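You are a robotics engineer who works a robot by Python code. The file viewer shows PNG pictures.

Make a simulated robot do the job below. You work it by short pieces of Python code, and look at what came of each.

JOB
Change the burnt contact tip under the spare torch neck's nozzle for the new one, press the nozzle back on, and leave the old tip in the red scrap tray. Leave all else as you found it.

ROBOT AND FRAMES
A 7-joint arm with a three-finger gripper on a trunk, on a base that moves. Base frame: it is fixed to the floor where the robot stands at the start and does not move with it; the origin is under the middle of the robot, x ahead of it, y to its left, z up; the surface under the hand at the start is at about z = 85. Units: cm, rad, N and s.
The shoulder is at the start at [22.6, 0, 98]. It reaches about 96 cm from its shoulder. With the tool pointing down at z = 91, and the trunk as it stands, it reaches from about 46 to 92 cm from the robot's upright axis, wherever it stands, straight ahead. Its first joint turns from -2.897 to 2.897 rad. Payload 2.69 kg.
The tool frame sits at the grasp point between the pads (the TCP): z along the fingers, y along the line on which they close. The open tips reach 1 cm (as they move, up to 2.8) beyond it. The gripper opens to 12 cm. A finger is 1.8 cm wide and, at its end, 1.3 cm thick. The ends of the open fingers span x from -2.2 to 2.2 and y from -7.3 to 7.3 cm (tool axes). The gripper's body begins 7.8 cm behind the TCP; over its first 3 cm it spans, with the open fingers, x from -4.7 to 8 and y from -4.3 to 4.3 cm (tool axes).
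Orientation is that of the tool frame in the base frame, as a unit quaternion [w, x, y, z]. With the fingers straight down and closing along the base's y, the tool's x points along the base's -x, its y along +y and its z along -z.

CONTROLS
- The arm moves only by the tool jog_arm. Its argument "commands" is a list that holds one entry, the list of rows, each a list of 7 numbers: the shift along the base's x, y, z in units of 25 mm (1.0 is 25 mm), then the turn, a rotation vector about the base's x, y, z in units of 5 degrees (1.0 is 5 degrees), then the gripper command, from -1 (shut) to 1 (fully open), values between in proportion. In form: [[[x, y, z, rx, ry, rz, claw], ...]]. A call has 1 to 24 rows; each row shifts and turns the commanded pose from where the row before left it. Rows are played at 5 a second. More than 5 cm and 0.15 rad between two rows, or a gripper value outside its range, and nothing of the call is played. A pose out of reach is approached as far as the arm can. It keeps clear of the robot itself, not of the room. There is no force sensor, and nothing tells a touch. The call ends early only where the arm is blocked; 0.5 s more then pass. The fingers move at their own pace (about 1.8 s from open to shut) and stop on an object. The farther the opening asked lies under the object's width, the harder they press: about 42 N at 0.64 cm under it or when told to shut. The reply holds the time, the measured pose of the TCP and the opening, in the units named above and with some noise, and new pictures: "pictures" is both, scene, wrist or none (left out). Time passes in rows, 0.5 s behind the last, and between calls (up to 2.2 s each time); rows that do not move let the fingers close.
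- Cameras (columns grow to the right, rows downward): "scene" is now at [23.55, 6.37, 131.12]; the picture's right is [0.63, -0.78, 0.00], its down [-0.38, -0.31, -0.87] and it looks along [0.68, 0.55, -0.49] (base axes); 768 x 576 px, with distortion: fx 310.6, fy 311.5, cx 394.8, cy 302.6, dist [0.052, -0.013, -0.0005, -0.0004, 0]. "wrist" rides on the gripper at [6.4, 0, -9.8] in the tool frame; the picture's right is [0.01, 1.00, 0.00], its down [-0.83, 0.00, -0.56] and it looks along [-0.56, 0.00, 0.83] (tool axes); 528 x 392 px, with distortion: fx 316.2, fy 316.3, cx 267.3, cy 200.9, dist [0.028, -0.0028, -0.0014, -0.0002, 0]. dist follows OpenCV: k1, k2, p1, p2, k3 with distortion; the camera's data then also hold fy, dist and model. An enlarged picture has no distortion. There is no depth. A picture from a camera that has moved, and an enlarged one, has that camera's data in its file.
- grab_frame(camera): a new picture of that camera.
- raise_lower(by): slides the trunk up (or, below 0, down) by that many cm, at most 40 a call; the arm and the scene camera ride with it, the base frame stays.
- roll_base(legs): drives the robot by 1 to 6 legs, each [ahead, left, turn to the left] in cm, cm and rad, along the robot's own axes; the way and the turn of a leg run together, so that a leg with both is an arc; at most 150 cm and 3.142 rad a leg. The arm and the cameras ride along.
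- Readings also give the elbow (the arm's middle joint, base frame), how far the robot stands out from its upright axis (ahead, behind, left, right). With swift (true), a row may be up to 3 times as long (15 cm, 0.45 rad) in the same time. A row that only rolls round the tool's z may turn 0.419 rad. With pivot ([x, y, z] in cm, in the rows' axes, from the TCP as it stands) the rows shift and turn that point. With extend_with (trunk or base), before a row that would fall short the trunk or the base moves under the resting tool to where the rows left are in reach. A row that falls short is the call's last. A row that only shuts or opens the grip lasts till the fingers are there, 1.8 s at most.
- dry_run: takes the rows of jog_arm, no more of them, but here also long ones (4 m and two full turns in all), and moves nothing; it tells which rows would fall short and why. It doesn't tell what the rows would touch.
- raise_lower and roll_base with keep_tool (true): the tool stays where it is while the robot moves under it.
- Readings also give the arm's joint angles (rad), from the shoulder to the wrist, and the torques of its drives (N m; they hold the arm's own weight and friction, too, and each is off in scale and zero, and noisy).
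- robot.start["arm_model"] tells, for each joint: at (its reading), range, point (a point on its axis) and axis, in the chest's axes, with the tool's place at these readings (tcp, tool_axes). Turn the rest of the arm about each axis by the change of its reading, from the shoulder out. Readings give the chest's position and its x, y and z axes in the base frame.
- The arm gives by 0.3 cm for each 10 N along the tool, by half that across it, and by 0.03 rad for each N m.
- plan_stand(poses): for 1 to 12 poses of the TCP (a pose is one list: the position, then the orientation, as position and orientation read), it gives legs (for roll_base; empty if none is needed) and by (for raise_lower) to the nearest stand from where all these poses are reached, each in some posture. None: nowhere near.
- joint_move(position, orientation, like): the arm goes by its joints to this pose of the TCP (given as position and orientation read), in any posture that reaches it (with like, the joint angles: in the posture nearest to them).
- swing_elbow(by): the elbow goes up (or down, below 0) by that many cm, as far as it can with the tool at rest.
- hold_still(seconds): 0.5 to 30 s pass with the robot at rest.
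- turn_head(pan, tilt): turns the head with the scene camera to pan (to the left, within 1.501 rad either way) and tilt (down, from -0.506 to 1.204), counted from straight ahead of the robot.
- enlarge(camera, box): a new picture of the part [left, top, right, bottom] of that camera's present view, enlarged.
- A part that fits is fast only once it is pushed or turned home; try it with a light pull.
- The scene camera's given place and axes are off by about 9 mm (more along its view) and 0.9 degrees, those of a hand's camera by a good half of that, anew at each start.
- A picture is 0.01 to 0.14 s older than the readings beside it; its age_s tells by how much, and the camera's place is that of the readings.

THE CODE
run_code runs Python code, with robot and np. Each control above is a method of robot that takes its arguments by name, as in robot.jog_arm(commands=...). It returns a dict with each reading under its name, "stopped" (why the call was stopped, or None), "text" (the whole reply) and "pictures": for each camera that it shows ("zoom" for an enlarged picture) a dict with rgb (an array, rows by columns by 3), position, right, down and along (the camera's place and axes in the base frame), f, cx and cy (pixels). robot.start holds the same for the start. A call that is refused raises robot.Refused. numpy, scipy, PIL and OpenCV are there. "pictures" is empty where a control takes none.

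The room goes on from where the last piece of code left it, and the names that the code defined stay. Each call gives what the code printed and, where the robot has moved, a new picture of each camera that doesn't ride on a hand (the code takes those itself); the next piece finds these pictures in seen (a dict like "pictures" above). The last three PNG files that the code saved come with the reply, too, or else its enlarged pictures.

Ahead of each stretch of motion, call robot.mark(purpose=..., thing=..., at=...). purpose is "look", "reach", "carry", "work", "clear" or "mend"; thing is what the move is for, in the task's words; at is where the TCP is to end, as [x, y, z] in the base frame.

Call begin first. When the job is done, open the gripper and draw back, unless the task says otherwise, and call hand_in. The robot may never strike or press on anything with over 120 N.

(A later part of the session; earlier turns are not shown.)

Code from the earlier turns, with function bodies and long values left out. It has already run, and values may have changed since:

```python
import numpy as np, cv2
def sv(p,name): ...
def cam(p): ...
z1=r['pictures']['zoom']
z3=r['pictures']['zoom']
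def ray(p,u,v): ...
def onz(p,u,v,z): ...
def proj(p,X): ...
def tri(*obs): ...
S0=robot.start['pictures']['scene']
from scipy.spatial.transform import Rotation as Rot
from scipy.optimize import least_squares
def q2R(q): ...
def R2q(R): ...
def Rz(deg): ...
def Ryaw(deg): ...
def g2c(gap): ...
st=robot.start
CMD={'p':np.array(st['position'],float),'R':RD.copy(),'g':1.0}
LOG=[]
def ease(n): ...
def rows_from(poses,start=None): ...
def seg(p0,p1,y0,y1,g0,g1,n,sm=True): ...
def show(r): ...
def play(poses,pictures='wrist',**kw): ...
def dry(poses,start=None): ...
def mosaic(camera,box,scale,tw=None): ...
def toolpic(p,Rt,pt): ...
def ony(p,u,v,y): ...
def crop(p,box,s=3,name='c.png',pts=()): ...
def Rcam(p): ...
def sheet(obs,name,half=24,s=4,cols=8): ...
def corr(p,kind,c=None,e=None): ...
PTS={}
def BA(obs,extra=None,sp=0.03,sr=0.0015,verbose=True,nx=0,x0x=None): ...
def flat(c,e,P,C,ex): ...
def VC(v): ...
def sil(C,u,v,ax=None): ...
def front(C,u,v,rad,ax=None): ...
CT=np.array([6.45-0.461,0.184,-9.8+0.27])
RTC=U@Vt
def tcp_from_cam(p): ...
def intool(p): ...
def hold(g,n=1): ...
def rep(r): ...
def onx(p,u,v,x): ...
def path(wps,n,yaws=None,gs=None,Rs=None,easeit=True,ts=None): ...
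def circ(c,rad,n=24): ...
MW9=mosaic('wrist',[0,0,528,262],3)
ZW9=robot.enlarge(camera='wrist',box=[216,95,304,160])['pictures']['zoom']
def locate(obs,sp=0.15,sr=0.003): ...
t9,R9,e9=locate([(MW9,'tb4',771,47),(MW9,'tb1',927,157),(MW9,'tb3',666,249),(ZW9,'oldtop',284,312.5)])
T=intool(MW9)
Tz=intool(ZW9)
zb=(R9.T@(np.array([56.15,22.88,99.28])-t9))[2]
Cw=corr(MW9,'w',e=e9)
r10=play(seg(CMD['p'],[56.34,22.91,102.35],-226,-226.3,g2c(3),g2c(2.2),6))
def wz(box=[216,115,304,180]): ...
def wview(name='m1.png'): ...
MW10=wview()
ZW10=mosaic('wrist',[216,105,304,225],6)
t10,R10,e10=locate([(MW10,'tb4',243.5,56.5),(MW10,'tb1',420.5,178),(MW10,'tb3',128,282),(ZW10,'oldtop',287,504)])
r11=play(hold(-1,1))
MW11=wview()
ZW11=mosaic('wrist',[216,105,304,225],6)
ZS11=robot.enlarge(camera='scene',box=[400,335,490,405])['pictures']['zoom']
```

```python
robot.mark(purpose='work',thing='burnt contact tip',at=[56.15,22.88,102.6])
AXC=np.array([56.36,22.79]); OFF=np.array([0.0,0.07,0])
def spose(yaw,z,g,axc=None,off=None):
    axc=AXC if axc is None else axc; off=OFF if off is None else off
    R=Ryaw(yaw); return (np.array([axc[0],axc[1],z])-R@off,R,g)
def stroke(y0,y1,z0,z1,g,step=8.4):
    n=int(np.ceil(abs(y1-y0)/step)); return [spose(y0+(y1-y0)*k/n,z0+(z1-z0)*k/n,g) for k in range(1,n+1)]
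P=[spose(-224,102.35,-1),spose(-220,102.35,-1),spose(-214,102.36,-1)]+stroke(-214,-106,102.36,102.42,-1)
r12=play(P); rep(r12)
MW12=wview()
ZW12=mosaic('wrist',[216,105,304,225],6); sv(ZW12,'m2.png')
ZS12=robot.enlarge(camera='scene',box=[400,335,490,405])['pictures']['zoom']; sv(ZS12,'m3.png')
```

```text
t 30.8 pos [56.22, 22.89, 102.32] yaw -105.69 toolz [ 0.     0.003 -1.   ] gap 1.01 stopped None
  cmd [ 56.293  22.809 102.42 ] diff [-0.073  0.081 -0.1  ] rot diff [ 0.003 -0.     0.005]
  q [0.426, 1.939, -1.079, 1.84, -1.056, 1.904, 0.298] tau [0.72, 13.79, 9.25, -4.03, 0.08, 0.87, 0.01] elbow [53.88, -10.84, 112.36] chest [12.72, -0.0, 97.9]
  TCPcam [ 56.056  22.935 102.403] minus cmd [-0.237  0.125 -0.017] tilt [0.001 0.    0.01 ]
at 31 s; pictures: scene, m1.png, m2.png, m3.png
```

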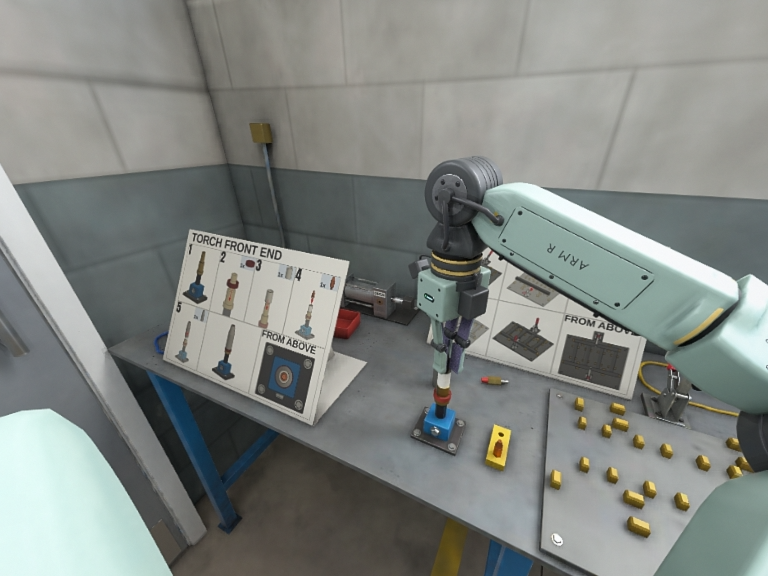

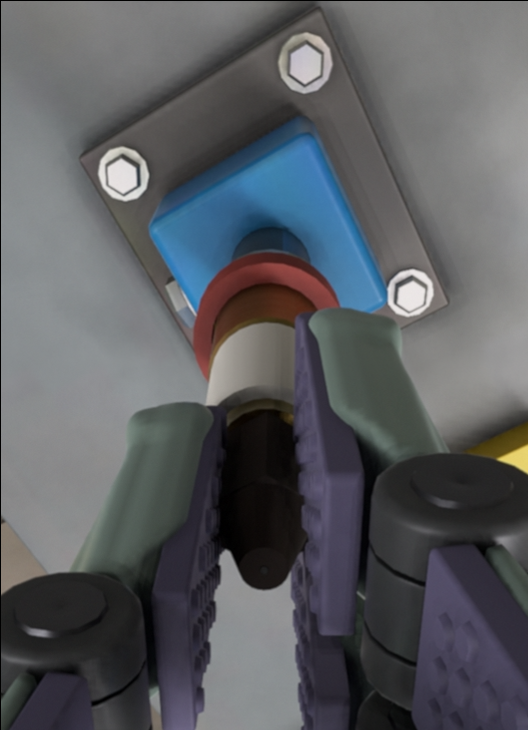

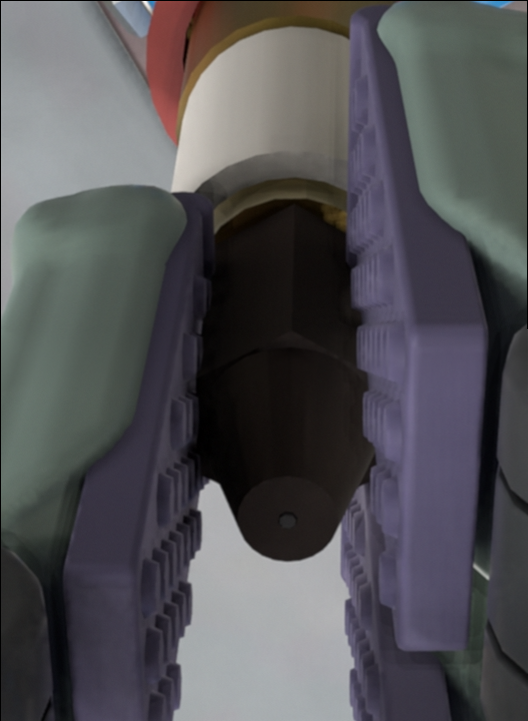

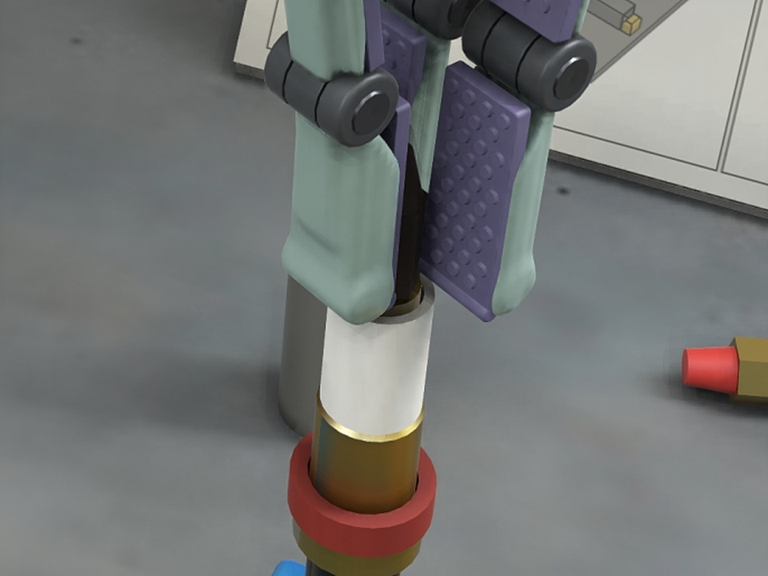

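```python
print('near handle',tri((VC('w0'),187,168),(VC('w1'),635,980)))
print('far handle',tri((VC('w0'),706,1135),(corr(S0,'s'),674,346)))
print(r12['text'])
t12,R12,e12=locate([(MW12,'tb2',123.5,173),(MW12,'tb3',305,62),(MW12,'tb4',410,292.5)])
t11,R11,e11=locate([(MW11,'tb4',244,61.5),(MW11,'tb1',421,182),(MW11,'tb3',129,287),(ZW11,'oldtop',286,519)])
print('tip in tool',R11.T@(PTS['oldtop']-t11))
P=stroke(-106,72,102.42,102.50,-1); d=dry(P)
sv(robot.enlarge(camera='scene',box=[560,220,768,440])['pictures']['zoom'],'m1.png')
```

```text
near handle (array([ 47.748, -15.973,  94.693]), [0.069, 0.069])
far handle (array([90.022, -4.524, 97.164]), [0.173, 0.173])
clock: 30.8
position: [56.22, 22.89, 102.32]
orientation: [-0.001, 0.797, 0.604, 0.001]
finger_gap: 1.01
joint angles: [0.426, 1.939, -1.079, 1.84, -1.056, 1.904, 0.298]
joint torques: [0.72, 13.79, 9.25, -4.03, 0.08, 0.87, 0.01]
elbow: [53.88, -10.84, 112.36]
joints allow a turn about the tool's z of: [2.793, -3.316]
trunk travel left (down, up): [-55.7, 5.7]
robot x, y, heading: [0.1, -0.22, -0.003]
stands out: [62.9, 30.6, 31.5, 30.6]
chest position: [12.72, -0.0, 97.9]
chest axes: [[1.0, 0.0001, -0.0004], [-0.0001, 1.0, -0.0003], [0.0004, 0.0003, 1.0]]
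head pan, tilt: [0.675, 0.511]
locate: TCP [ 56.05   22.869 102.407] minus cmd [-0.243  0.059 -0.013] tilt [0.001 0.    0.008] e [-0.001 -0.062  0.001 -0.001 -0.    -0.001] res [-0.2 -0.4  0.1  0.4  0.1 -0. ]
locate: TCP [ 56.161  22.973 102.295] minus cmd [-0.132  0.164 -0.125] tilt [ 0.004 -0.003 -2.099] e [ 0.026 -0.075  0.042  0.003 -0.003  0.001] res [-0.3 -0.6 -0.2  0.3  0.1  0.4  0.2 -0. ]
tip in tool [ 0.06   0.072 -0.065]
every row is in reach
at 31 s; pictures: scene, m1.png
```

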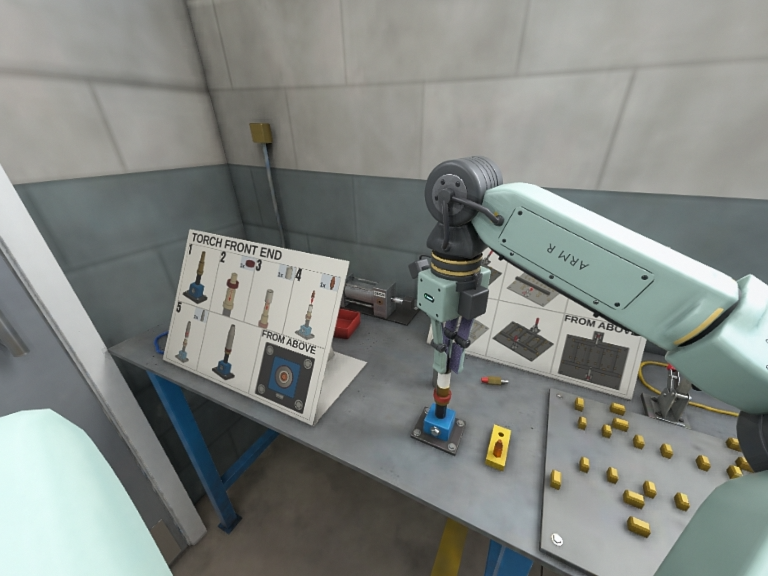

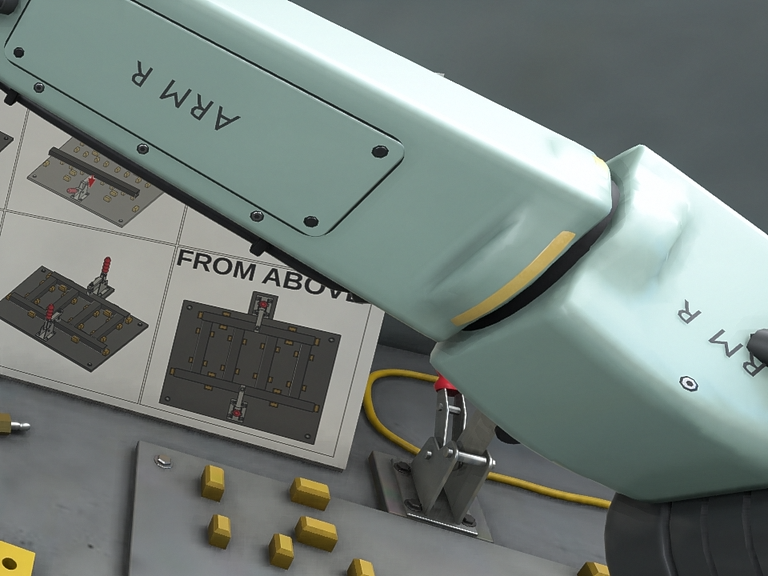

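```python
P=stroke(-106,74,102.42,102.62,-1)
r13=play(P); rep(r13)
MW13=wview()
ZW13=mosaic('wrist',[216,105,304,225],6); sv(ZW13,'m2.png')
MW13f=mosaic('wrist',[0,130,528,392],3); sv(MW13f,'m3.png')
ZS13=robot.enlarge(camera='scene',box=[400,335,490,405])['pictures']['zoom']
print(r13['text'])
```

```text
t 35.5 pos [56.31, 22.76, 102.41] yaw 74.31 toolz [-0.002  0.003 -1.   ] gap 1.01 stopped None
  cmd [ 56.427  22.771 102.62 ] diff [-0.117 -0.011 -0.21 ] rot diff [0.003 0.002 0.005]
  q [0.4, 1.894, -1.052, 1.834, -1.087, 1.948, -2.82] tau [1.47, 14.41, 10.75, -5.05, -0.61, 0.77, 0.0] elbow [54.61, -9.94, 111.13] chest [12.73, 0.1, 97.98]
  TCPcam [ 56.08   22.833 102.441] minus cmd [-0.347  0.062 -0.179] tilt [0.004 0.003 0.007]
clock: 35.5
position: [56.31, 22.76, 102.41]
orientation: [0.0, -0.604, 0.797, 0.002]
finger_gap: 1.01
joint angles: [0.4, 1.894, -1.052, 1.834, -1.087, 1.948, -2.82]
joint torques: [1.47, 14.41, 10.75, -5.05, -0.61, 0.77, 0.0]
elbow: [54.61, -9.94, 111.13]
joints allow a turn about the tool's z of: [5.934, -0.175]
trunk travel left (down, up): [-55.7, 5.7]
robot x, y, heading: [0.1, -0.23, -0.003]
stands out: [63.4, 30.6, 30.6, 30.6]
chest position: [12.73, 0.1, 97.98]
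chest axes: [[1.0, -0.0002, -0.0003], [0.0002, 1.0, -0.0005], [0.0003, 0.0005, 1.0]]
head pan, tilt: [0.675, 0.511]
at 35 s; pictures: scene, m1.png, m2.png, m3.png
```

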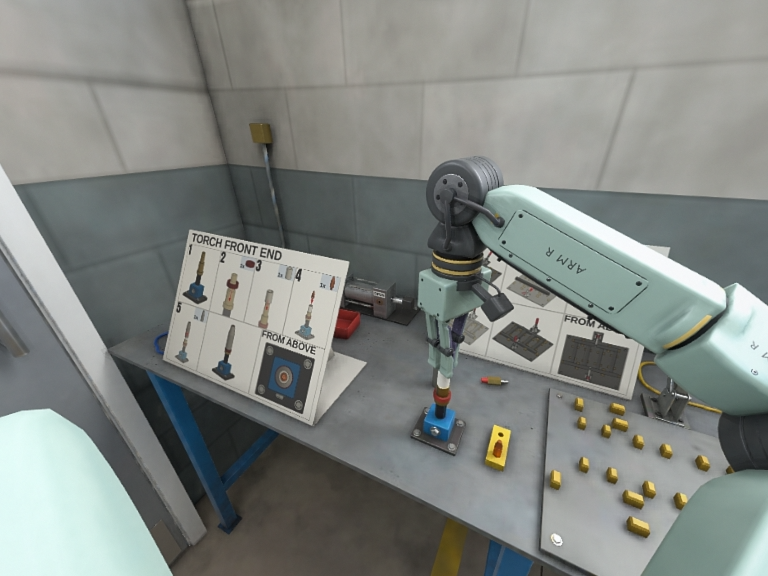

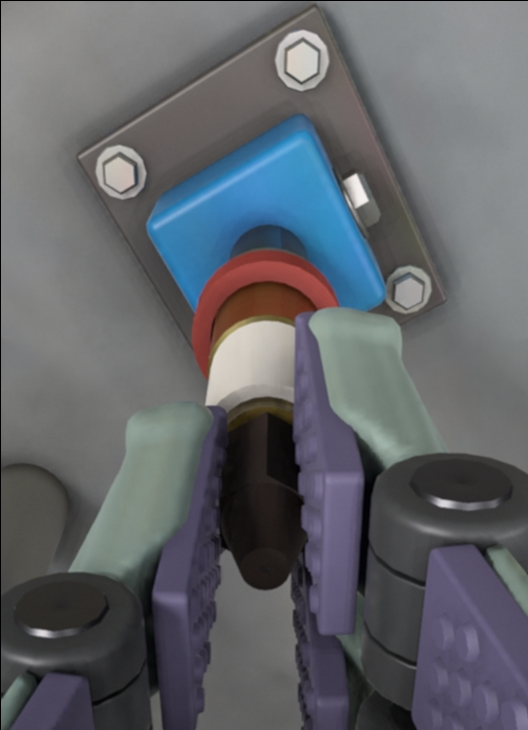

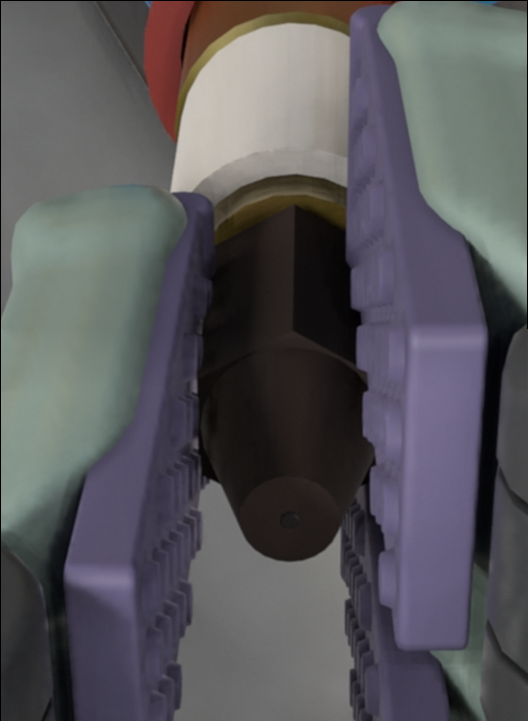

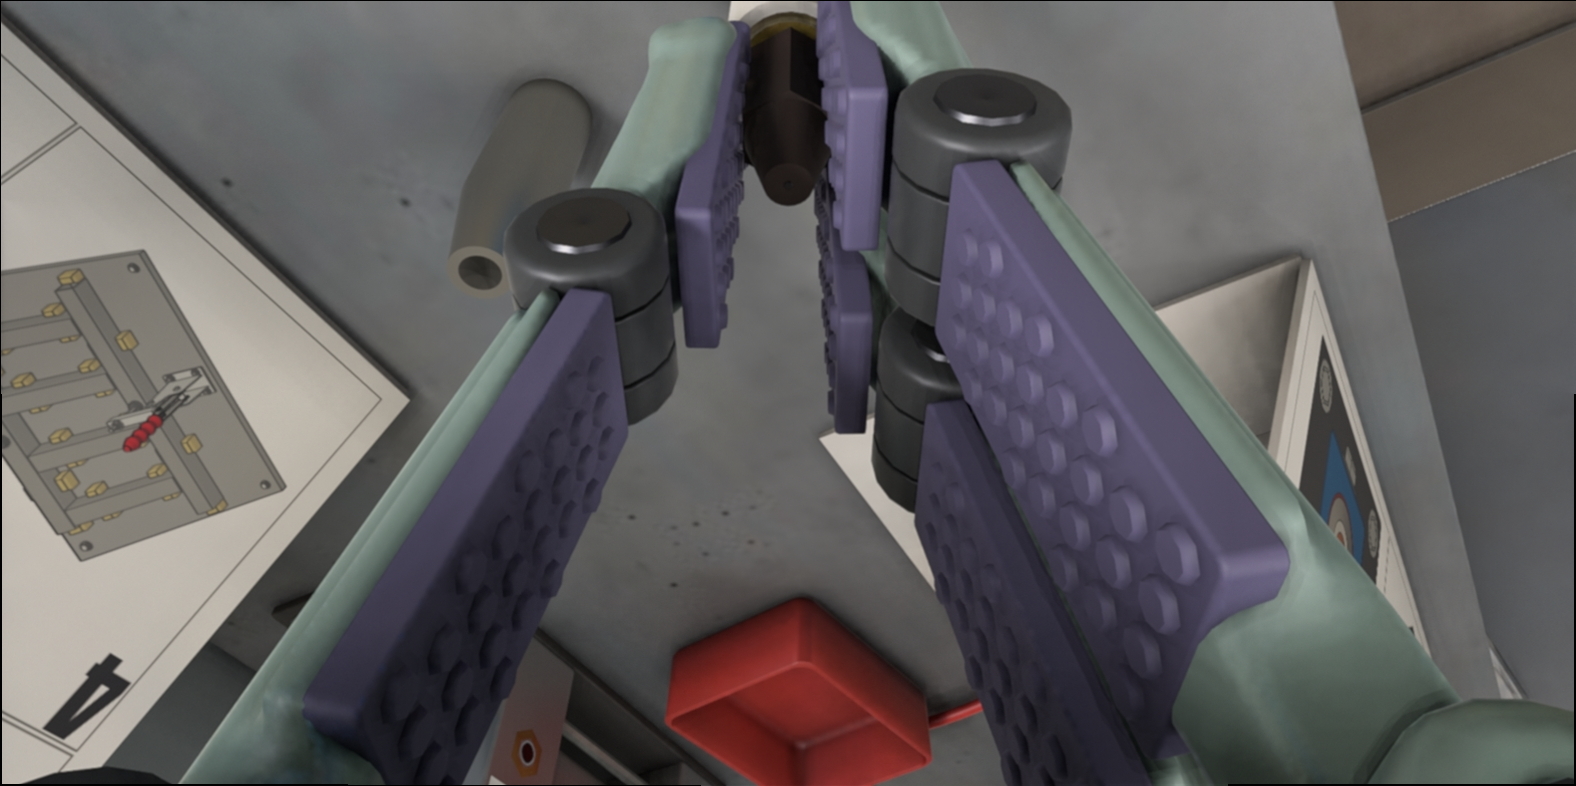

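```python
t13,R13,e13=locate([(MW13,'tb4',121,171.5),(MW13,'tb1',302,60),(MW13,'tb2',408,289.5)])
Cw=corr(MW13f,'w',e=e13); Cs=corr(z3,'s')
print('tray near top',tri((Cw,802,662),(Cs,252,398)),'right top',tri((Cw,668,720),(Cs,324,306)))
print('tray near bottom',tri((Cw,803,598),(Cs,250,458)))
def prof(total,vmax,acc):
    """angle steps with ramps, sum = total"""
    n=int(np.ceil(abs(total)/vmax))
    while True:
        k=np.arange(n); v=np.minimum(vmax,acc*(np.minimum(k,k[::-1])+1))
        if v.sum()>=abs(total): return np.sign(total)*v*abs(total)/v.sum()
        n+=1
def roll(p,y0,y1,g,vmax=23.5,acc=9):
    return [(np.array(p),Ryaw(y),g) for y in y0+np.cumsum(prof(y1-y0,vmax,acc))]
print(len(prof(300,23.5,9)),len(prof(300,16,5)))
```

```text
locate: TCP [ 56.267  22.866 102.474] minus cmd [-0.16   0.095 -0.146] tilt [0.004 0.001 0.005] e [ 0.158  0.034  0.028  0.    -0.002 -0.002] res [-0.3 -0.2  0.5  0.1 -0.4  0.2]
tray near top (array([64.645, 54.643, 88.72 ]), [0.074, 0.074]) right top (array([71.661, 57.201, 88.943]), [0.029, 0.029])
tray near bottom (array([64.749, 55.26 , 85.221]), [0.074, 0.074])
15 21
at 35 s; pictures: none, as the robot has not moved
```

```python
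GO=g2c(2.1)
pb=spose(-226,102.45,GO)[0]
P=hold(GO,1)+[(pb,Ryaw(70),GO)]+roll(pb,70,-226,GO)
r14=play(P); rep(r14)
MW14=wview()
ZW14=mosaic('wrist',[216,105,304,225],6); sv(ZW14,'m2.png')
```

```text
t 39.6 pos [56.37, 22.86, 102.5] yaw 133.95 toolz [ 0.001  0.002 -1.   ] gap 2.12 stopped None
  cmd [ 56.41   22.839 102.45 ] diff [-0.04   0.021  0.05 ] rot diff [ 0.002 -0.001 -0.001]
  q [0.476, 2.039, -1.147, 1.836, -0.993, 1.808, 2.337] tau [0.56, 12.43, 8.45, -4.2, -0.05, 0.01, -0.03] elbow [52.16, -11.45, 115.53] chest [12.57, -0.07, 98.18]
  TCPcam [ 56.1    22.877 102.491] minus cmd [-0.31   0.038  0.041] tilt [0.002 0.001 0.   ]
at 40 s; pictures: scene, m1.png, m2.png
```

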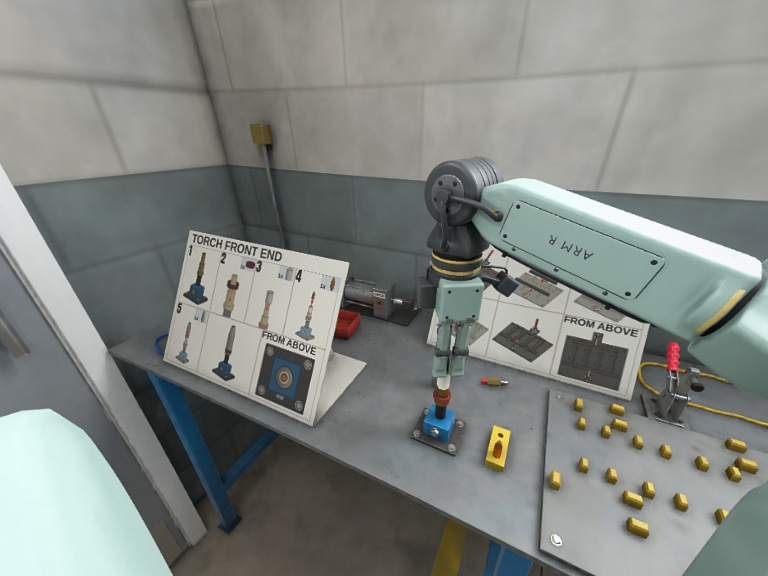

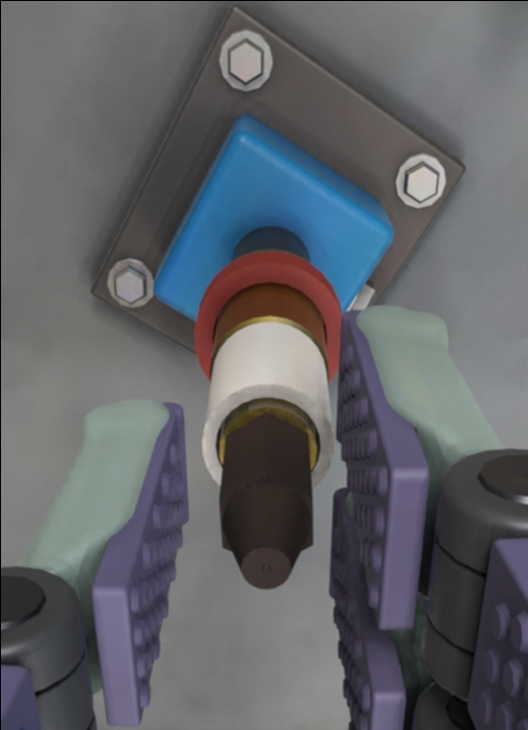

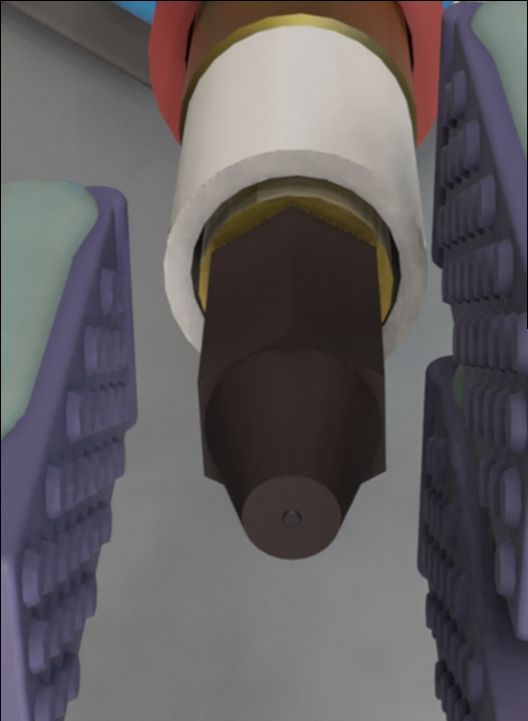

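```python
def play_piv(poses,off=None,pictures='wrist'):
    off=OFF if off is None else off
    piv=CMD['R']@off
    q=[(p+R@off,R,g) for (p,R,g) in poses]
    rows=rows_from(q,{'p':CMD['p']+piv,'R':CMD['R']})
    rows=[[0.0 if abs(x)<1e-9 else x for x in row] for row in rows]
    r=robot.jog_arm(commands=[rows],pictures=pictures,pivot=[float(x) for x in piv])
    CMD['p']=np.array(poses[-1][0],float);CMD['R']=poses[-1][1];CMD['g']=poses[-1][2]
    LOG.append((dict(CMD),r)); show(r); return r
def unscrew(z,zup):
    P=[spose(-226,z,-1),spose(-223,z+zup,-1)]+[spose(y,z+zup,-1) for y in -223+np.cumsum(prof(297,16,5))]
    try: return play_piv(P)
    except robot.Refused as ex:
        print('refused',ex); raise
AXC=np.array([56.36,22.79])
r15=unscrew(102.45,0.25); rep(r15)
MW15=wview()
ZW15=mosaic('wrist',[216,105,304,225],6); sv(ZW15,'m2.png')
```

```text
t 45.2 pos [56.36, 22.85, 102.66] yaw 74.06 toolz [ 0.002  0.001 -1.   ] gap 0.99 stopped None
  cmd [ 56.427  22.771 102.7  ] diff [-0.067  0.079 -0.04 ] rot diff [ 0.001 -0.002  0.001]
  q [0.393, 1.888, -1.04, 1.834, -1.094, 1.962, -2.81] tau [0.26, 14.87, 9.95, -3.76, 0.23, 0.66, -0.1] elbow [55.04, -9.85, 110.99] chest [12.56, 0.04, 97.92]
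  TCPcam [ 56.167  22.986 102.497] minus cmd [-0.26   0.215 -0.203] tilt [ 0.002 -0.001  0.001]
at 45 s; pictures: scene, m1.png, m2.png
```

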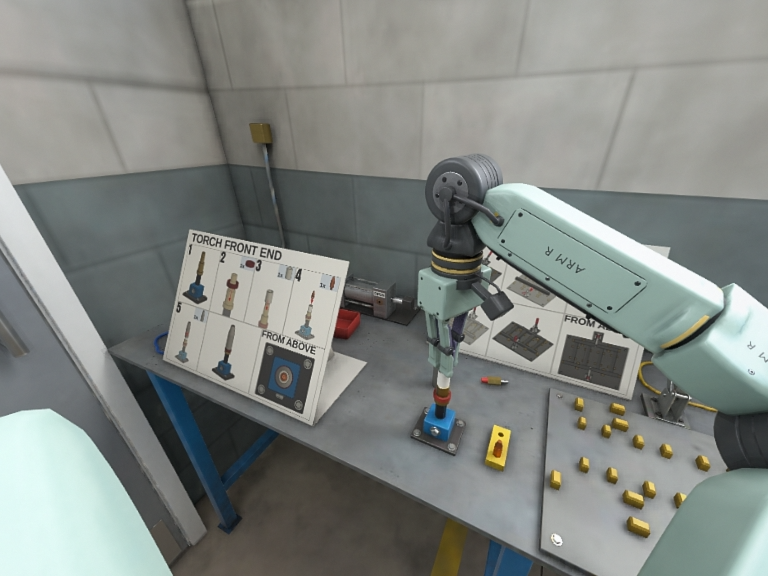

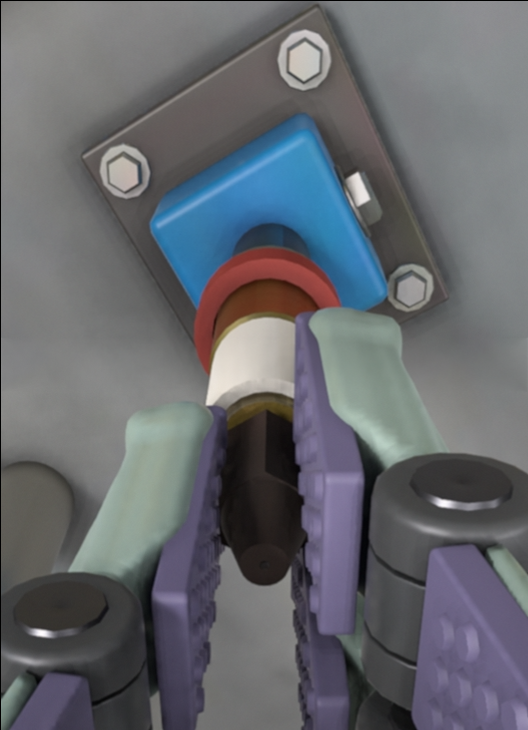

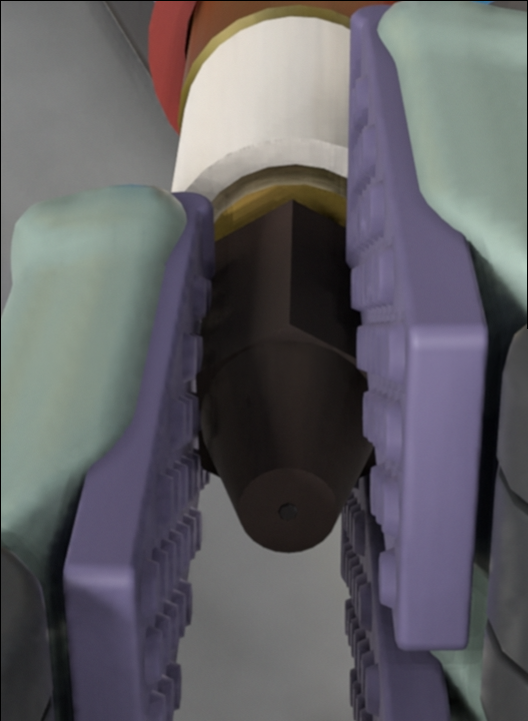

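```python
def windback(z):
    pb=spose(-226,z,GO)[0]
    return play(hold(GO,1)+[(pb,Ryaw(70),GO)]+roll(pb,70,-226,GO),pictures='none')
windback(102.52)
r16=unscrew(102.52,0.33); rep(r16)
ZW16=mosaic('wrist',[216,105,304,225],6); sv(ZW16,'m2.png')
ZS16=robot.enlarge(camera='scene',box=[410,345,480,400])['pictures']['zoom']; sv(ZS16,'m3.png')
```

```text
t 49.5 pos [56.36, 22.8, 102.62] yaw 133.95 toolz [-0.001  0.003 -1.   ] gap 2.12 stopped None
  cmd [ 56.41   22.839 102.52 ] diff [-0.05  -0.039  0.1  ] rot diff [ 0.003  0.001 -0.001]
  q [0.478, 2.037, -1.14, 1.834, -0.993, 1.813, 2.335] tau [0.27, 12.61, 8.44, -4.16, -0.02, -0.05, 0.03] elbow [51.91, -11.41, 115.49] chest [12.52, 0.02, 97.94]
t 55.1 pos [56.28, 22.59, 102.63] yaw 74.47 toolz [-0.004  0.002 -1.   ] gap 1.17 stopped None
  cmd [ 56.427  22.771 102.85 ] diff [-0.147 -0.181 -0.22 ] rot diff [0.002 0.004 0.008]
  q [0.391, 1.881, -1.037, 1.833, -1.093, 1.967, -2.813] tau [0.67, 14.35, 10.62, -4.9, -0.9, -0.03, -0.02] elbow [54.84, -9.99, 110.67] chest [12.53, 0.03, 97.95]
  TCPcam [ 56.072  22.853 102.596] minus cmd [-0.355  0.082 -0.254] tilt [0.002 0.004 0.008]
at 55 s; pictures: scene, m2.png, m3.png
```

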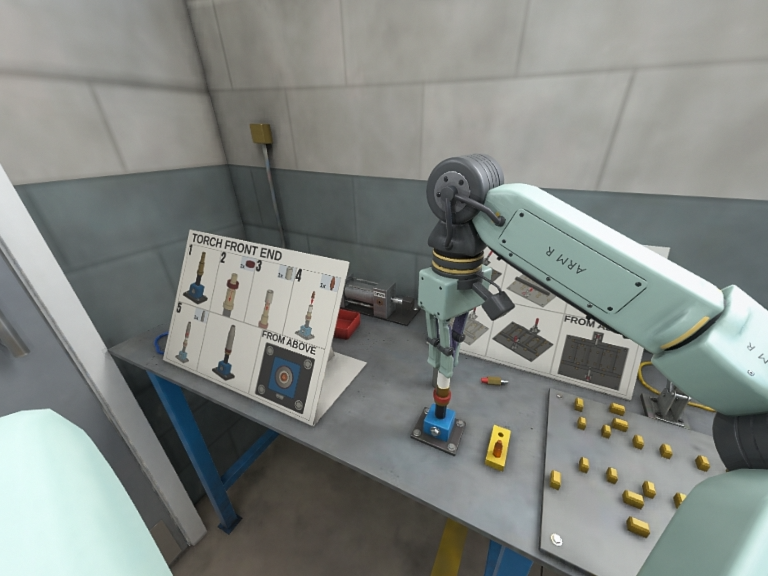

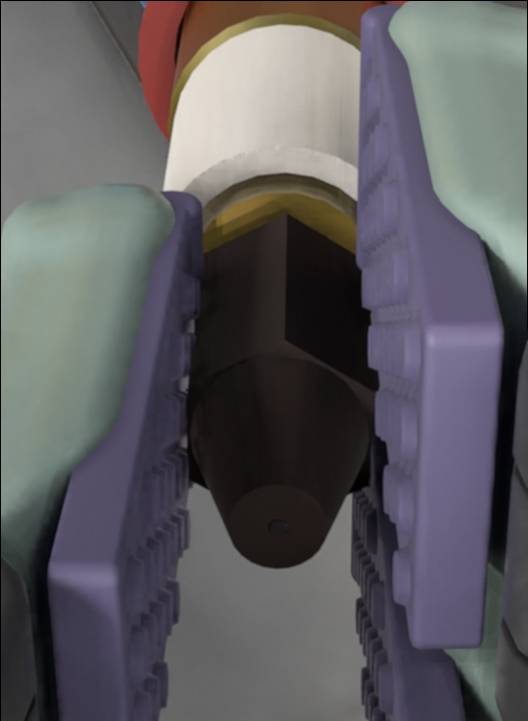

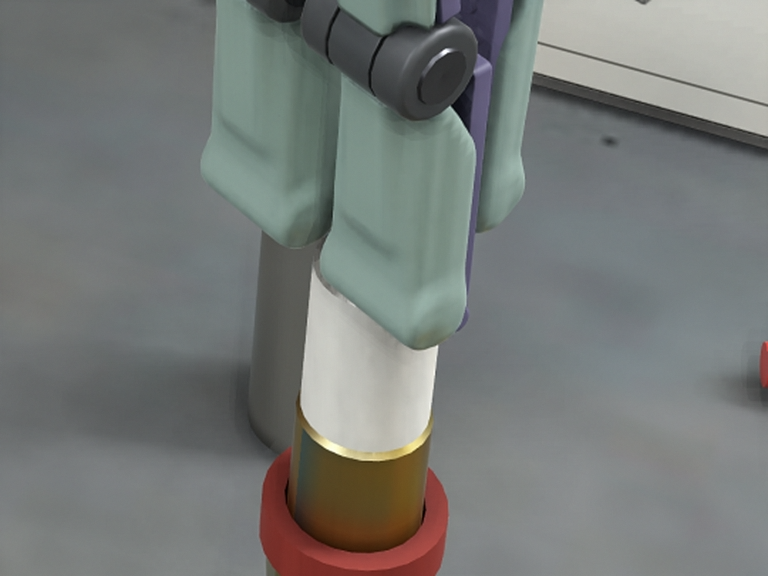

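```python
AXC=np.array([56.35,22.81])
windback(102.6)
r17=unscrew(102.6,0.33); rep(r17)
ZW17=mosaic('wrist',[216,105,304,225],6); sv(ZW17,'m2.png')
```

```text
t 59.2 pos [56.27, 22.62, 102.66] yaw 134.10 toolz [-0.     0.004 -1.   ] gap 2.07 stopped None
  cmd [ 56.4    22.859 102.6  ] diff [-0.13  -0.239  0.06 ] rot diff [0.004 0.    0.002]
  q [0.487, 2.054, -1.147, 1.834, -0.977, 1.799, 2.325] tau [-0.04, 12.22, 8.0, -4.26, -0.08, 0.04, -0.07] elbow [51.68, -11.85, 115.95] chest [12.52, 0.02, 97.97]
t 64.8 pos [56.23, 22.72, 102.71] yaw 74.47 toolz [ 0.  0. -1.] gap 1.01 stopped None
  cmd [ 56.417  22.791 102.93 ] diff [-0.187 -0.071 -0.22 ] rot diff [0.    0.    0.008]
  q [0.394, 1.897, -1.045, 1.826, -1.087, 1.958, -2.824] tau [1.17, 14.1, 10.12, -4.7, -0.48, 0.65, -0.01] elbow [54.7, -10.06, 111.35] chest [12.53, 0.05, 97.92]
  TCPcam [ 56.012  22.879 102.723] minus cmd [-0.405  0.088 -0.207] tilt [0.001 0.003 0.01 ]
at 65 s; pictures: scene, m2.png
```

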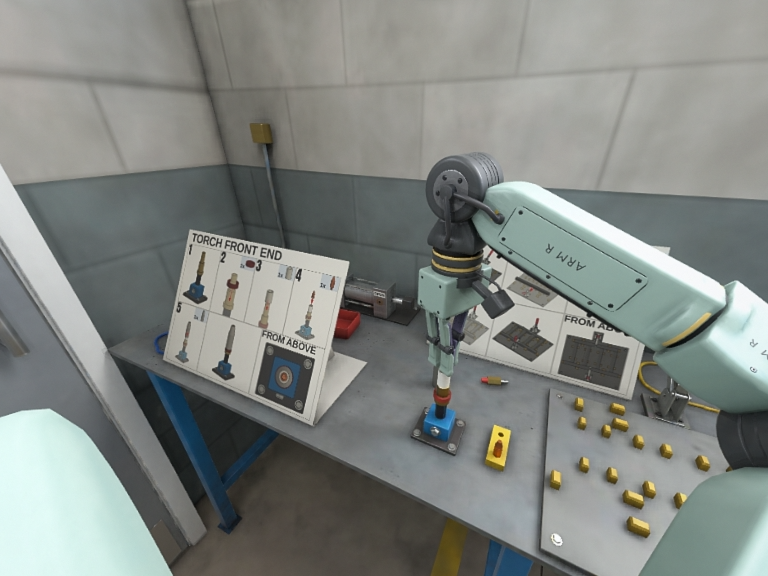

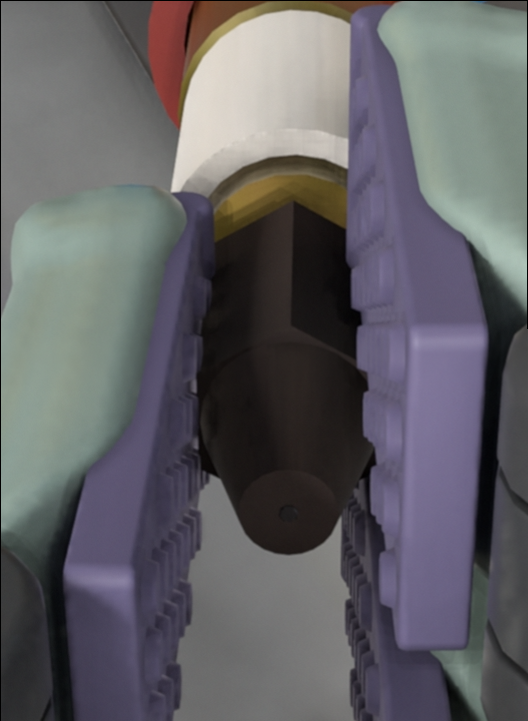

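```python
windback(102.68)
r18=unscrew(102.68,0.35); rep(r18)
ZW18=mosaic('wrist',[216,105,304,225],6); sv(ZW18,'m2.png')
```

```text
t 68.9 pos [56.18, 22.72, 102.72] yaw 133.69 toolz [ 0.001  0.002 -1.   ] gap 2.14 stopped None
  cmd [ 56.4    22.859 102.68 ] diff [-0.22  -0.139  0.04 ] rot diff [ 0.002 -0.001 -0.005]
  q [0.478, 2.042, -1.141, 1.831, -0.988, 1.813, 2.337] tau [0.02, 12.53, 8.0, -4.56, -0.02, 0.1, -0.05] elbow [52.01, -11.57, 115.32] chest [12.58, 0.03, 98.11]
t 74.6 pos [56.44, 22.65, 103.18] yaw 74.06 toolz [ 0.     0.003 -1.   ] gap 1.01 stopped None
  cmd [ 56.417  22.791 103.03 ] diff [ 0.023 -0.141  0.15 ] rot diff [ 0.003 -0.     0.001]
  q [0.389, 1.89, -1.035, 1.824, -1.091, 1.97, -2.812] tau [0.13, 13.24, 8.48, -3.02, -0.11, -0.05, -0.02] elbow [55.2, -10.15, 111.16] chest [12.61, 0.03, 98.11]
  TCPcam [ 56.139  22.895 103.056] minus cmd [-0.278  0.105  0.026] tilt [ 0.004 -0.     0.002]
at 75 s; pictures: scene, m2.png
```

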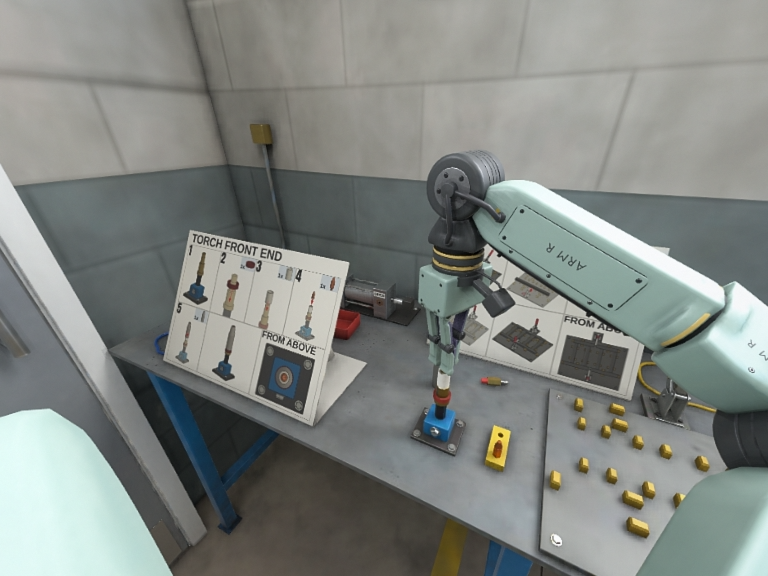

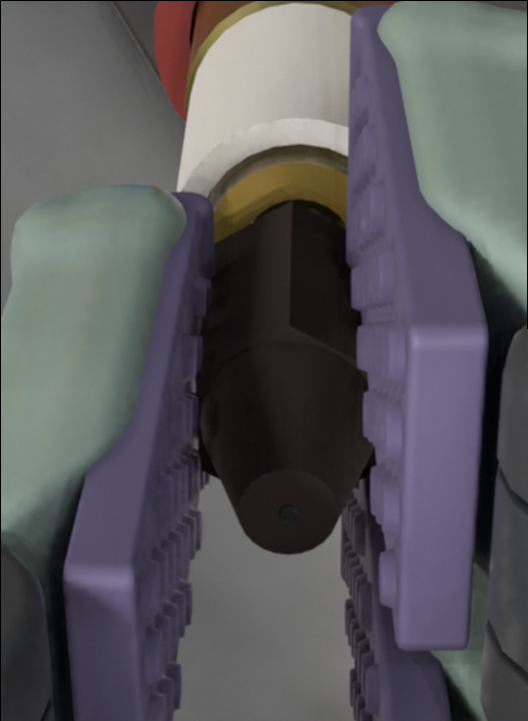

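```python
Cw=corr(MW13f,'w',e=e13)
tc=[onz(Cw,u,v,88.82) for u,v in((802,660),(666,720),(931,762))]; print(np.array(tc)); 
print('far inner bottom',onz(Cw,800,746,85.4))
TC=(tc[1]+tc[2])/2; print('centre',TC, np.linalg.norm(tc[1]-tc[0]),np.linalg.norm(tc[2]-tc[0]))
Cs=corr(z1,'s')
br=onz(Cs,523,567,85.2); fb=onz(Cs,671,393,85.2); bl=onz(Cs,124,381,85.2); print(br,fb,bl,onz(Cw,1310,258,85.2),onz(Cw,820,438,85.2))
dirb=(fb-br)/np.linalg.norm(fb-br); nb_=np.array([-dirb[1],dirb[0],0])
o,d=ray(Cs,622,115); BTR=o+d*((br-o)@nb_)/(d@nb_); o,d=ray(Cs,193,31); BTL=o+d*((bl-o)@nb_)/(d@nb_); print('board top',BTR,BTL)
lb=onz(Cw,410,400,85.2); lb2=onz(corr(S0,'s'),631,400,85.2); print('ladder board',lb,lb2)
e_=(lb2-lb)/np.linalg.norm(lb2-lb); o,d=ray(corr(S0,'s'),455,224); print('ladder top',o+d*((lb-o)@e_)/(d@e_))
Cs=corr(z3,'s')
print('cyl plate',onz(Cs,598,378,85.2),onz(Cs,676,285,85.2),'block bottom',onz(Cs,480,337,85.6),onz(Cs,404,316,85.6))
X=onz(Cs,480,337,85.6); print('block top',sil(Cs,477,178,X[:2]))
MT=mosaic('wrist',[176,262,352,392],3); sv(MT,'m1.png')
sv(robot.enlarge(camera='scene',box=[420,140,768,480])['pictures']['zoom'],'m2.png')
```

```text
[[64.616 54.465 88.82 ]
 [71.872 57.442 88.82 ]
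 [60.952 64.443 88.82 ]]
far inner bottom [68.386 67.84  85.4  ]
centre [66.412 60.942 88.82 ] 7.843106225702867 10.629756600968005
[42.742 40.861 85.2  ] [61.337 45.136 85.2  ] [33.629 82.002 85.2  ] [42.489 41.178 85.2  ] [61.32  45.295 85.2  ]
board top [ 57.464  44.246 111.232] [ 48.155  85.341 111.13 ]
ladder board [76.174 38.931 85.2  ] [85.966 -2.176 85.2  ]
ladder top [ 93.126  42.969 110.493]
cyl plate [79.301 47.071 85.2  ] [88.623 49.072 85.2  ] block bottom [78.091 53.275 85.6  ] [77.219 57.419 85.6  ]
block top (-0.036, 94.228)
Traceback (most recent call last):
  File "code40", line 15, in <module>
    MT=mosaic('wrist',[176,262,352,392],3); sv(MT,'m1.png')
  File "code8", line 13, in mosaic
    T.append(robot.enlarge(camera=camera,box=[int(round(xx)),int(round(yy)),int(round(xx+bw)),int(round(yy+bh))])['pictures']['zoom'])
             ~~~~~~~~~~~~~^^^^^^^^^^^^^^^^^^^^^^^^^^^^^^^^^^^^^^^^^^^^^^^^^^^^^^^^^^^^^^^^^^^^^^^^^^^^^^^^^^^^^^^
Refused: 393 is not a number from 0 to 392
at 75 s; pictures: none, as the robot has not moved
```

```python
AM=st['arm_model']; A_at=np.array(AM['at']);A_p=np.array(AM['point']);A_a=np.array(AM['axis']);A_a/=np.linalg.norm(A_a,axis=1)[:,None]
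A_R=np.array(AM['tool_axes']).T; A_t=np.array(AM['tcp']); RNG=np.array(AM['range'])
CH=np.array([12.62,0.02,98.03])
def fk(q,ch=None):
    ch=CH if ch is None else ch
    R=np.eye(3);t=ch.copy();ps=[];ax=[]
    for i in range(7):
        p=R@A_p[i]+t;a=R@A_a[i];ps.append(p);ax.append(a)
        Ri=Rot.from_rotvec(a*(q[i]-A_at[i])).as_matrix(); R=Ri@R; t=Ri@(t-p)+p
    return R@A_t+t,R@A_R,np.array(ps),np.array(ax)
for c,r in LOG:
    t,R,ps,ax=fk(r['joint angles']); print(np.array(r['joint angles']),'fk-cmd',t-c['p'],'read-cmd',np.array(r['position'])-c['p'],'elb',ps[3])
def ikstep(q,pt,Rt,W,ch=None,it=4,qn=None,k=0):
    q=np.array(q,float)
    for _ in range(it):
        t,R,ps,ax=fk(q,ch); J=np.vstack([np.cross(ax,t-ps).T/100,ax.T])
        e=np.r_[(pt-t)/100,Rot.from_matrix(Rt@R.T).as_rotvec()]
        Wi=np.diag(1/W); Jp=Wi@J.T@np.linalg.inv(J@Wi@J.T+1e-6*np.eye(6))
        dq=Jp@e
        if k: dq+=(np.eye(7)-Jp@J)@(k*(qn-q))
        q=q+dq
    return q
def sim(q,poses,W=np.ones(7),ch=None,**kw):
    out=[]
    for (p,R,g) in poses:
        q=ikstep(q,np.array(p),R,W,ch,**kw); out.append(q)
    return out
# test on past legs
def leg(i,n=15):
    (c0,ra),(c1,rb)=LOG[i],LOG[i+1]; return c0,ra,c1,rb
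for i,(y0,y1) in ((0,(-88,-153)),(1,(-153,-153)),(4,(-153,-153)),(5,(-153,-205)),(7,(-205,-226)),(10,(-226,-106)),(11,(-106,74)),(12,(74,-226))):
    c0,ra,c1,rb=leg(i); qs=sim(ra['joint angles'],seg(c0['p'],c1['p'],y0,y1,0,0,20))
    print(i,'pred',qs[-1],fk(qs[-1])[2][3],'\n  real',np.array(rb['joint angles']),rb['elbow'])
```

```text
[ 0.817  2.169 -0.953  1.869 -0.78   1.873 -0.234] fk-cmd [0.006 0.056 0.161] read-cmd [-0.08  0.1   0.01] elb [ 44.296 -18.864 119.995]
[ 0.476  2.117 -1.117  1.74  -0.925  1.861  1.019] fk-cmd [ 0.014 -0.137  0.082] read-cmd [-0.1  -0.27  0.07] elb [ 50.709 -10.889 118.053]
[ 0.496  2.028 -1.222  1.911 -1.019  1.719  1.063] fk-cmd [ 0.089  0.013 -0.106] read-cmd [ 0.03 -0.03 -0.02] elb [ 52.148 -12.184 115.003]
[ 0.497  2.03  -1.22   1.909 -1.018  1.721  1.063] fk-cmd [ 0.121 -0.027  0.032] read-cmd [ 0.12  0.02 -0.11] elb [ 52.102 -12.198 115.073]
[ 0.492  2.065 -1.178  1.852 -0.976  1.768  1.045] fk-cmd [-0.032 -0.029  0.105] read-cmd [ 0.01 -0.02  0.15] elb [ 51.536 -11.776 116.295]
[ 0.421  2.103 -1.061  1.667 -0.942  1.953  1.038] fk-cmd [-0.155 -0.046  0.277] read-cmd [-0.11 -0.18  0.16] elb [ 51.401  -9.489 117.782]
[ 0.272  1.932 -1.496  1.627 -1.203  1.623  1.81 ] fk-cmd [-0.039 -0.052  0.13 ] read-cmd [-0.08 -0.24  0.13] elb [ 55.923  -5.613 110.996]
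[ 0.274  1.932 -1.497  1.628 -1.204  1.62   1.812] fk-cmd [ 0.031 -0.095  0.28 ] read-cmd [ 0.   -0.12  0.09] elb [ 55.912  -5.68  110.993]
[ 0.457  2.077 -1.103  1.758 -0.96   1.873  2.318] fk-cmd [-0.083 -0.051 -0.026] read-cmd [-0.11 -0.09 -0.01] elb [ 51.579 -10.707 116.877]
[ 0.473  2.039 -1.15   1.838 -0.995  1.806  2.344] fk-cmd [-0.053  0.074 -0.088] read-cmd [-0.03  0.01 -0.04] elb [ 52.114 -11.452 115.563]
[ 0.475  2.039 -1.15   1.84  -0.995  1.806  2.344] fk-cmd [-0.058 -0.002 -0.125] read-cmd [-0.11 -0.08 -0.05] elb [ 52.091 -11.511 115.563]
[ 0.426  1.939 -1.079  1.84  -1.056  1.904  0.298] fk-cmd [-0.155 -0.049  0.059] read-cmd [-0.073  0.081 -0.1  ] elb [ 53.952 -10.779 112.542]
[ 0.4    1.894 -1.052  1.834 -1.087  1.948 -2.82 ] fk-cmd [-0.076 -0.001 -0.159] read-cmd [-0.117 -0.011 -0.21 ] elb [ 54.75  -10.234 111.123]
[ 0.476  2.039 -1.147  1.836 -0.993  1.808  2.337] fk-cmd [-0.087  0.042 -0.056] read-cmd [-0.04   0.021  0.05 ] elb [ 52.074 -11.542 115.571]
[ 0.393  1.888 -1.04   1.834 -1.094  1.962 -2.81 ] fk-cmd [-0.147 -0.018  0.013] read-cmd [-0.067  0.079 -0.04 ] elb [ 54.875 -10.054 110.956]
[ 0.478  2.037 -1.14   1.834 -0.993  1.813  2.335] fk-cmd [-0.071 -0.059  0.095] read-cmd [-0.05  -0.039  0.1  ] elb [ 52.068 -11.622 115.528]
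[ 0.391  1.881 -1.037  1.833 -1.093  1.967 -2.813] fk-cmd [-0.179 -0.061 -0.183] read-cmd [-0.147 -0.181 -0.22 ] elb [ 54.973 -10.027 110.729]
[ 0.487  2.054 -1.147  1.834 -0.977  1.799  2.325] fk-cmd [-0.192 -0.082  0.121] read-cmd [-0.13  -0.239  0.06 ] elb [ 51.709 -11.741 116.041]
[ 0.394  1.897 -1.045  1.826 -1.087  1.958 -2.824] fk-cmd [-0.075  0.018 -0.063] read-cmd [-0.187 -0.071 -0.22 ] elb [ 54.764 -10.034 111.244]
[ 0.478  2.042 -1.141  1.831 -0.988  1.813  2.337] fk-cmd [-0.107 -0.064  0.055] read-cmd [-0.22  -0.139  0.04 ] elb [ 51.992 -11.581 115.683]
[ 0.389  1.89  -1.035  1.824 -1.091  1.97  -2.812] fk-cmd [-0.098 -0.036  0.028] read-cmd [ 0.023 -0.141  0.15 ] elb [ 54.883  -9.921 111.037]
0 pred [ 0.669  2.523 -1.352  1.744 -0.601  1.555  0.709] [ 40.642  -9.824 127.817] 
  real [ 0.476  2.117 -1.117  1.74  -0.925  1.861  1.019] [50.57, -11.02, 117.95]
1 pred [ 0.498  2.022 -1.213  1.915 -1.021  1.721  1.07 ] [ 52.194 -12.301 114.838] 
  real [ 0.496  2.028 -1.222  1.911 -1.019  1.719  1.063] [52.24, -12.44, 114.66]
4 pred [ 0.459  2.156 -1.104  1.672 -0.903  1.894  0.998] [ 50.144 -10.055 119.239] 
  real [ 0.421  2.103 -1.061  1.667 -0.942  1.953  1.038] [51.39, -9.8, 117.68]
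5 pred [ 0.275  1.988 -1.551  1.629 -1.153  1.565  1.794] [ 55.229  -5.515 112.691] 
  real [ 0.272  1.932 -1.496  1.627 -1.203  1.623  1.81 ] [55.83, -5.63, 110.9]
7 pred [ 0.516  2.191 -1.177  1.753 -0.875  1.774  2.241] [ 49.027 -11.227 120.055] 
  real [ 0.457  2.077 -1.103  1.758 -0.96   1.873  2.318] [51.46, -10.85, 116.73]
10 pred [ 0.279  1.72  -0.92   1.836 -1.206  2.14   0.424] [ 57.319  -6.996 105.491] 
  real [ 0.426  1.939 -1.079  1.84  -1.056  1.904  0.298] [53.88, -10.84, 112.36]
11 pred [ 0.132  1.56  -0.759  1.829 -1.322  2.352 -2.638] [ 58.658  -2.322 100.199] 
  real [ 0.4    1.894 -1.052  1.834 -1.087  1.948 -2.82 ] [54.61, -9.94, 111.13]
12 pred [ 0.567  2.989 -1.877  1.832 -0.152  1.266  1.543] [ 29.924  -0.645 133.458] 
  real [ 0.476  2.039 -1.147  1.836 -0.993  1.808  2.337] [52.16, -11.45, 115.53]
at 75 s; pictures: none, as the robot has not moved
```

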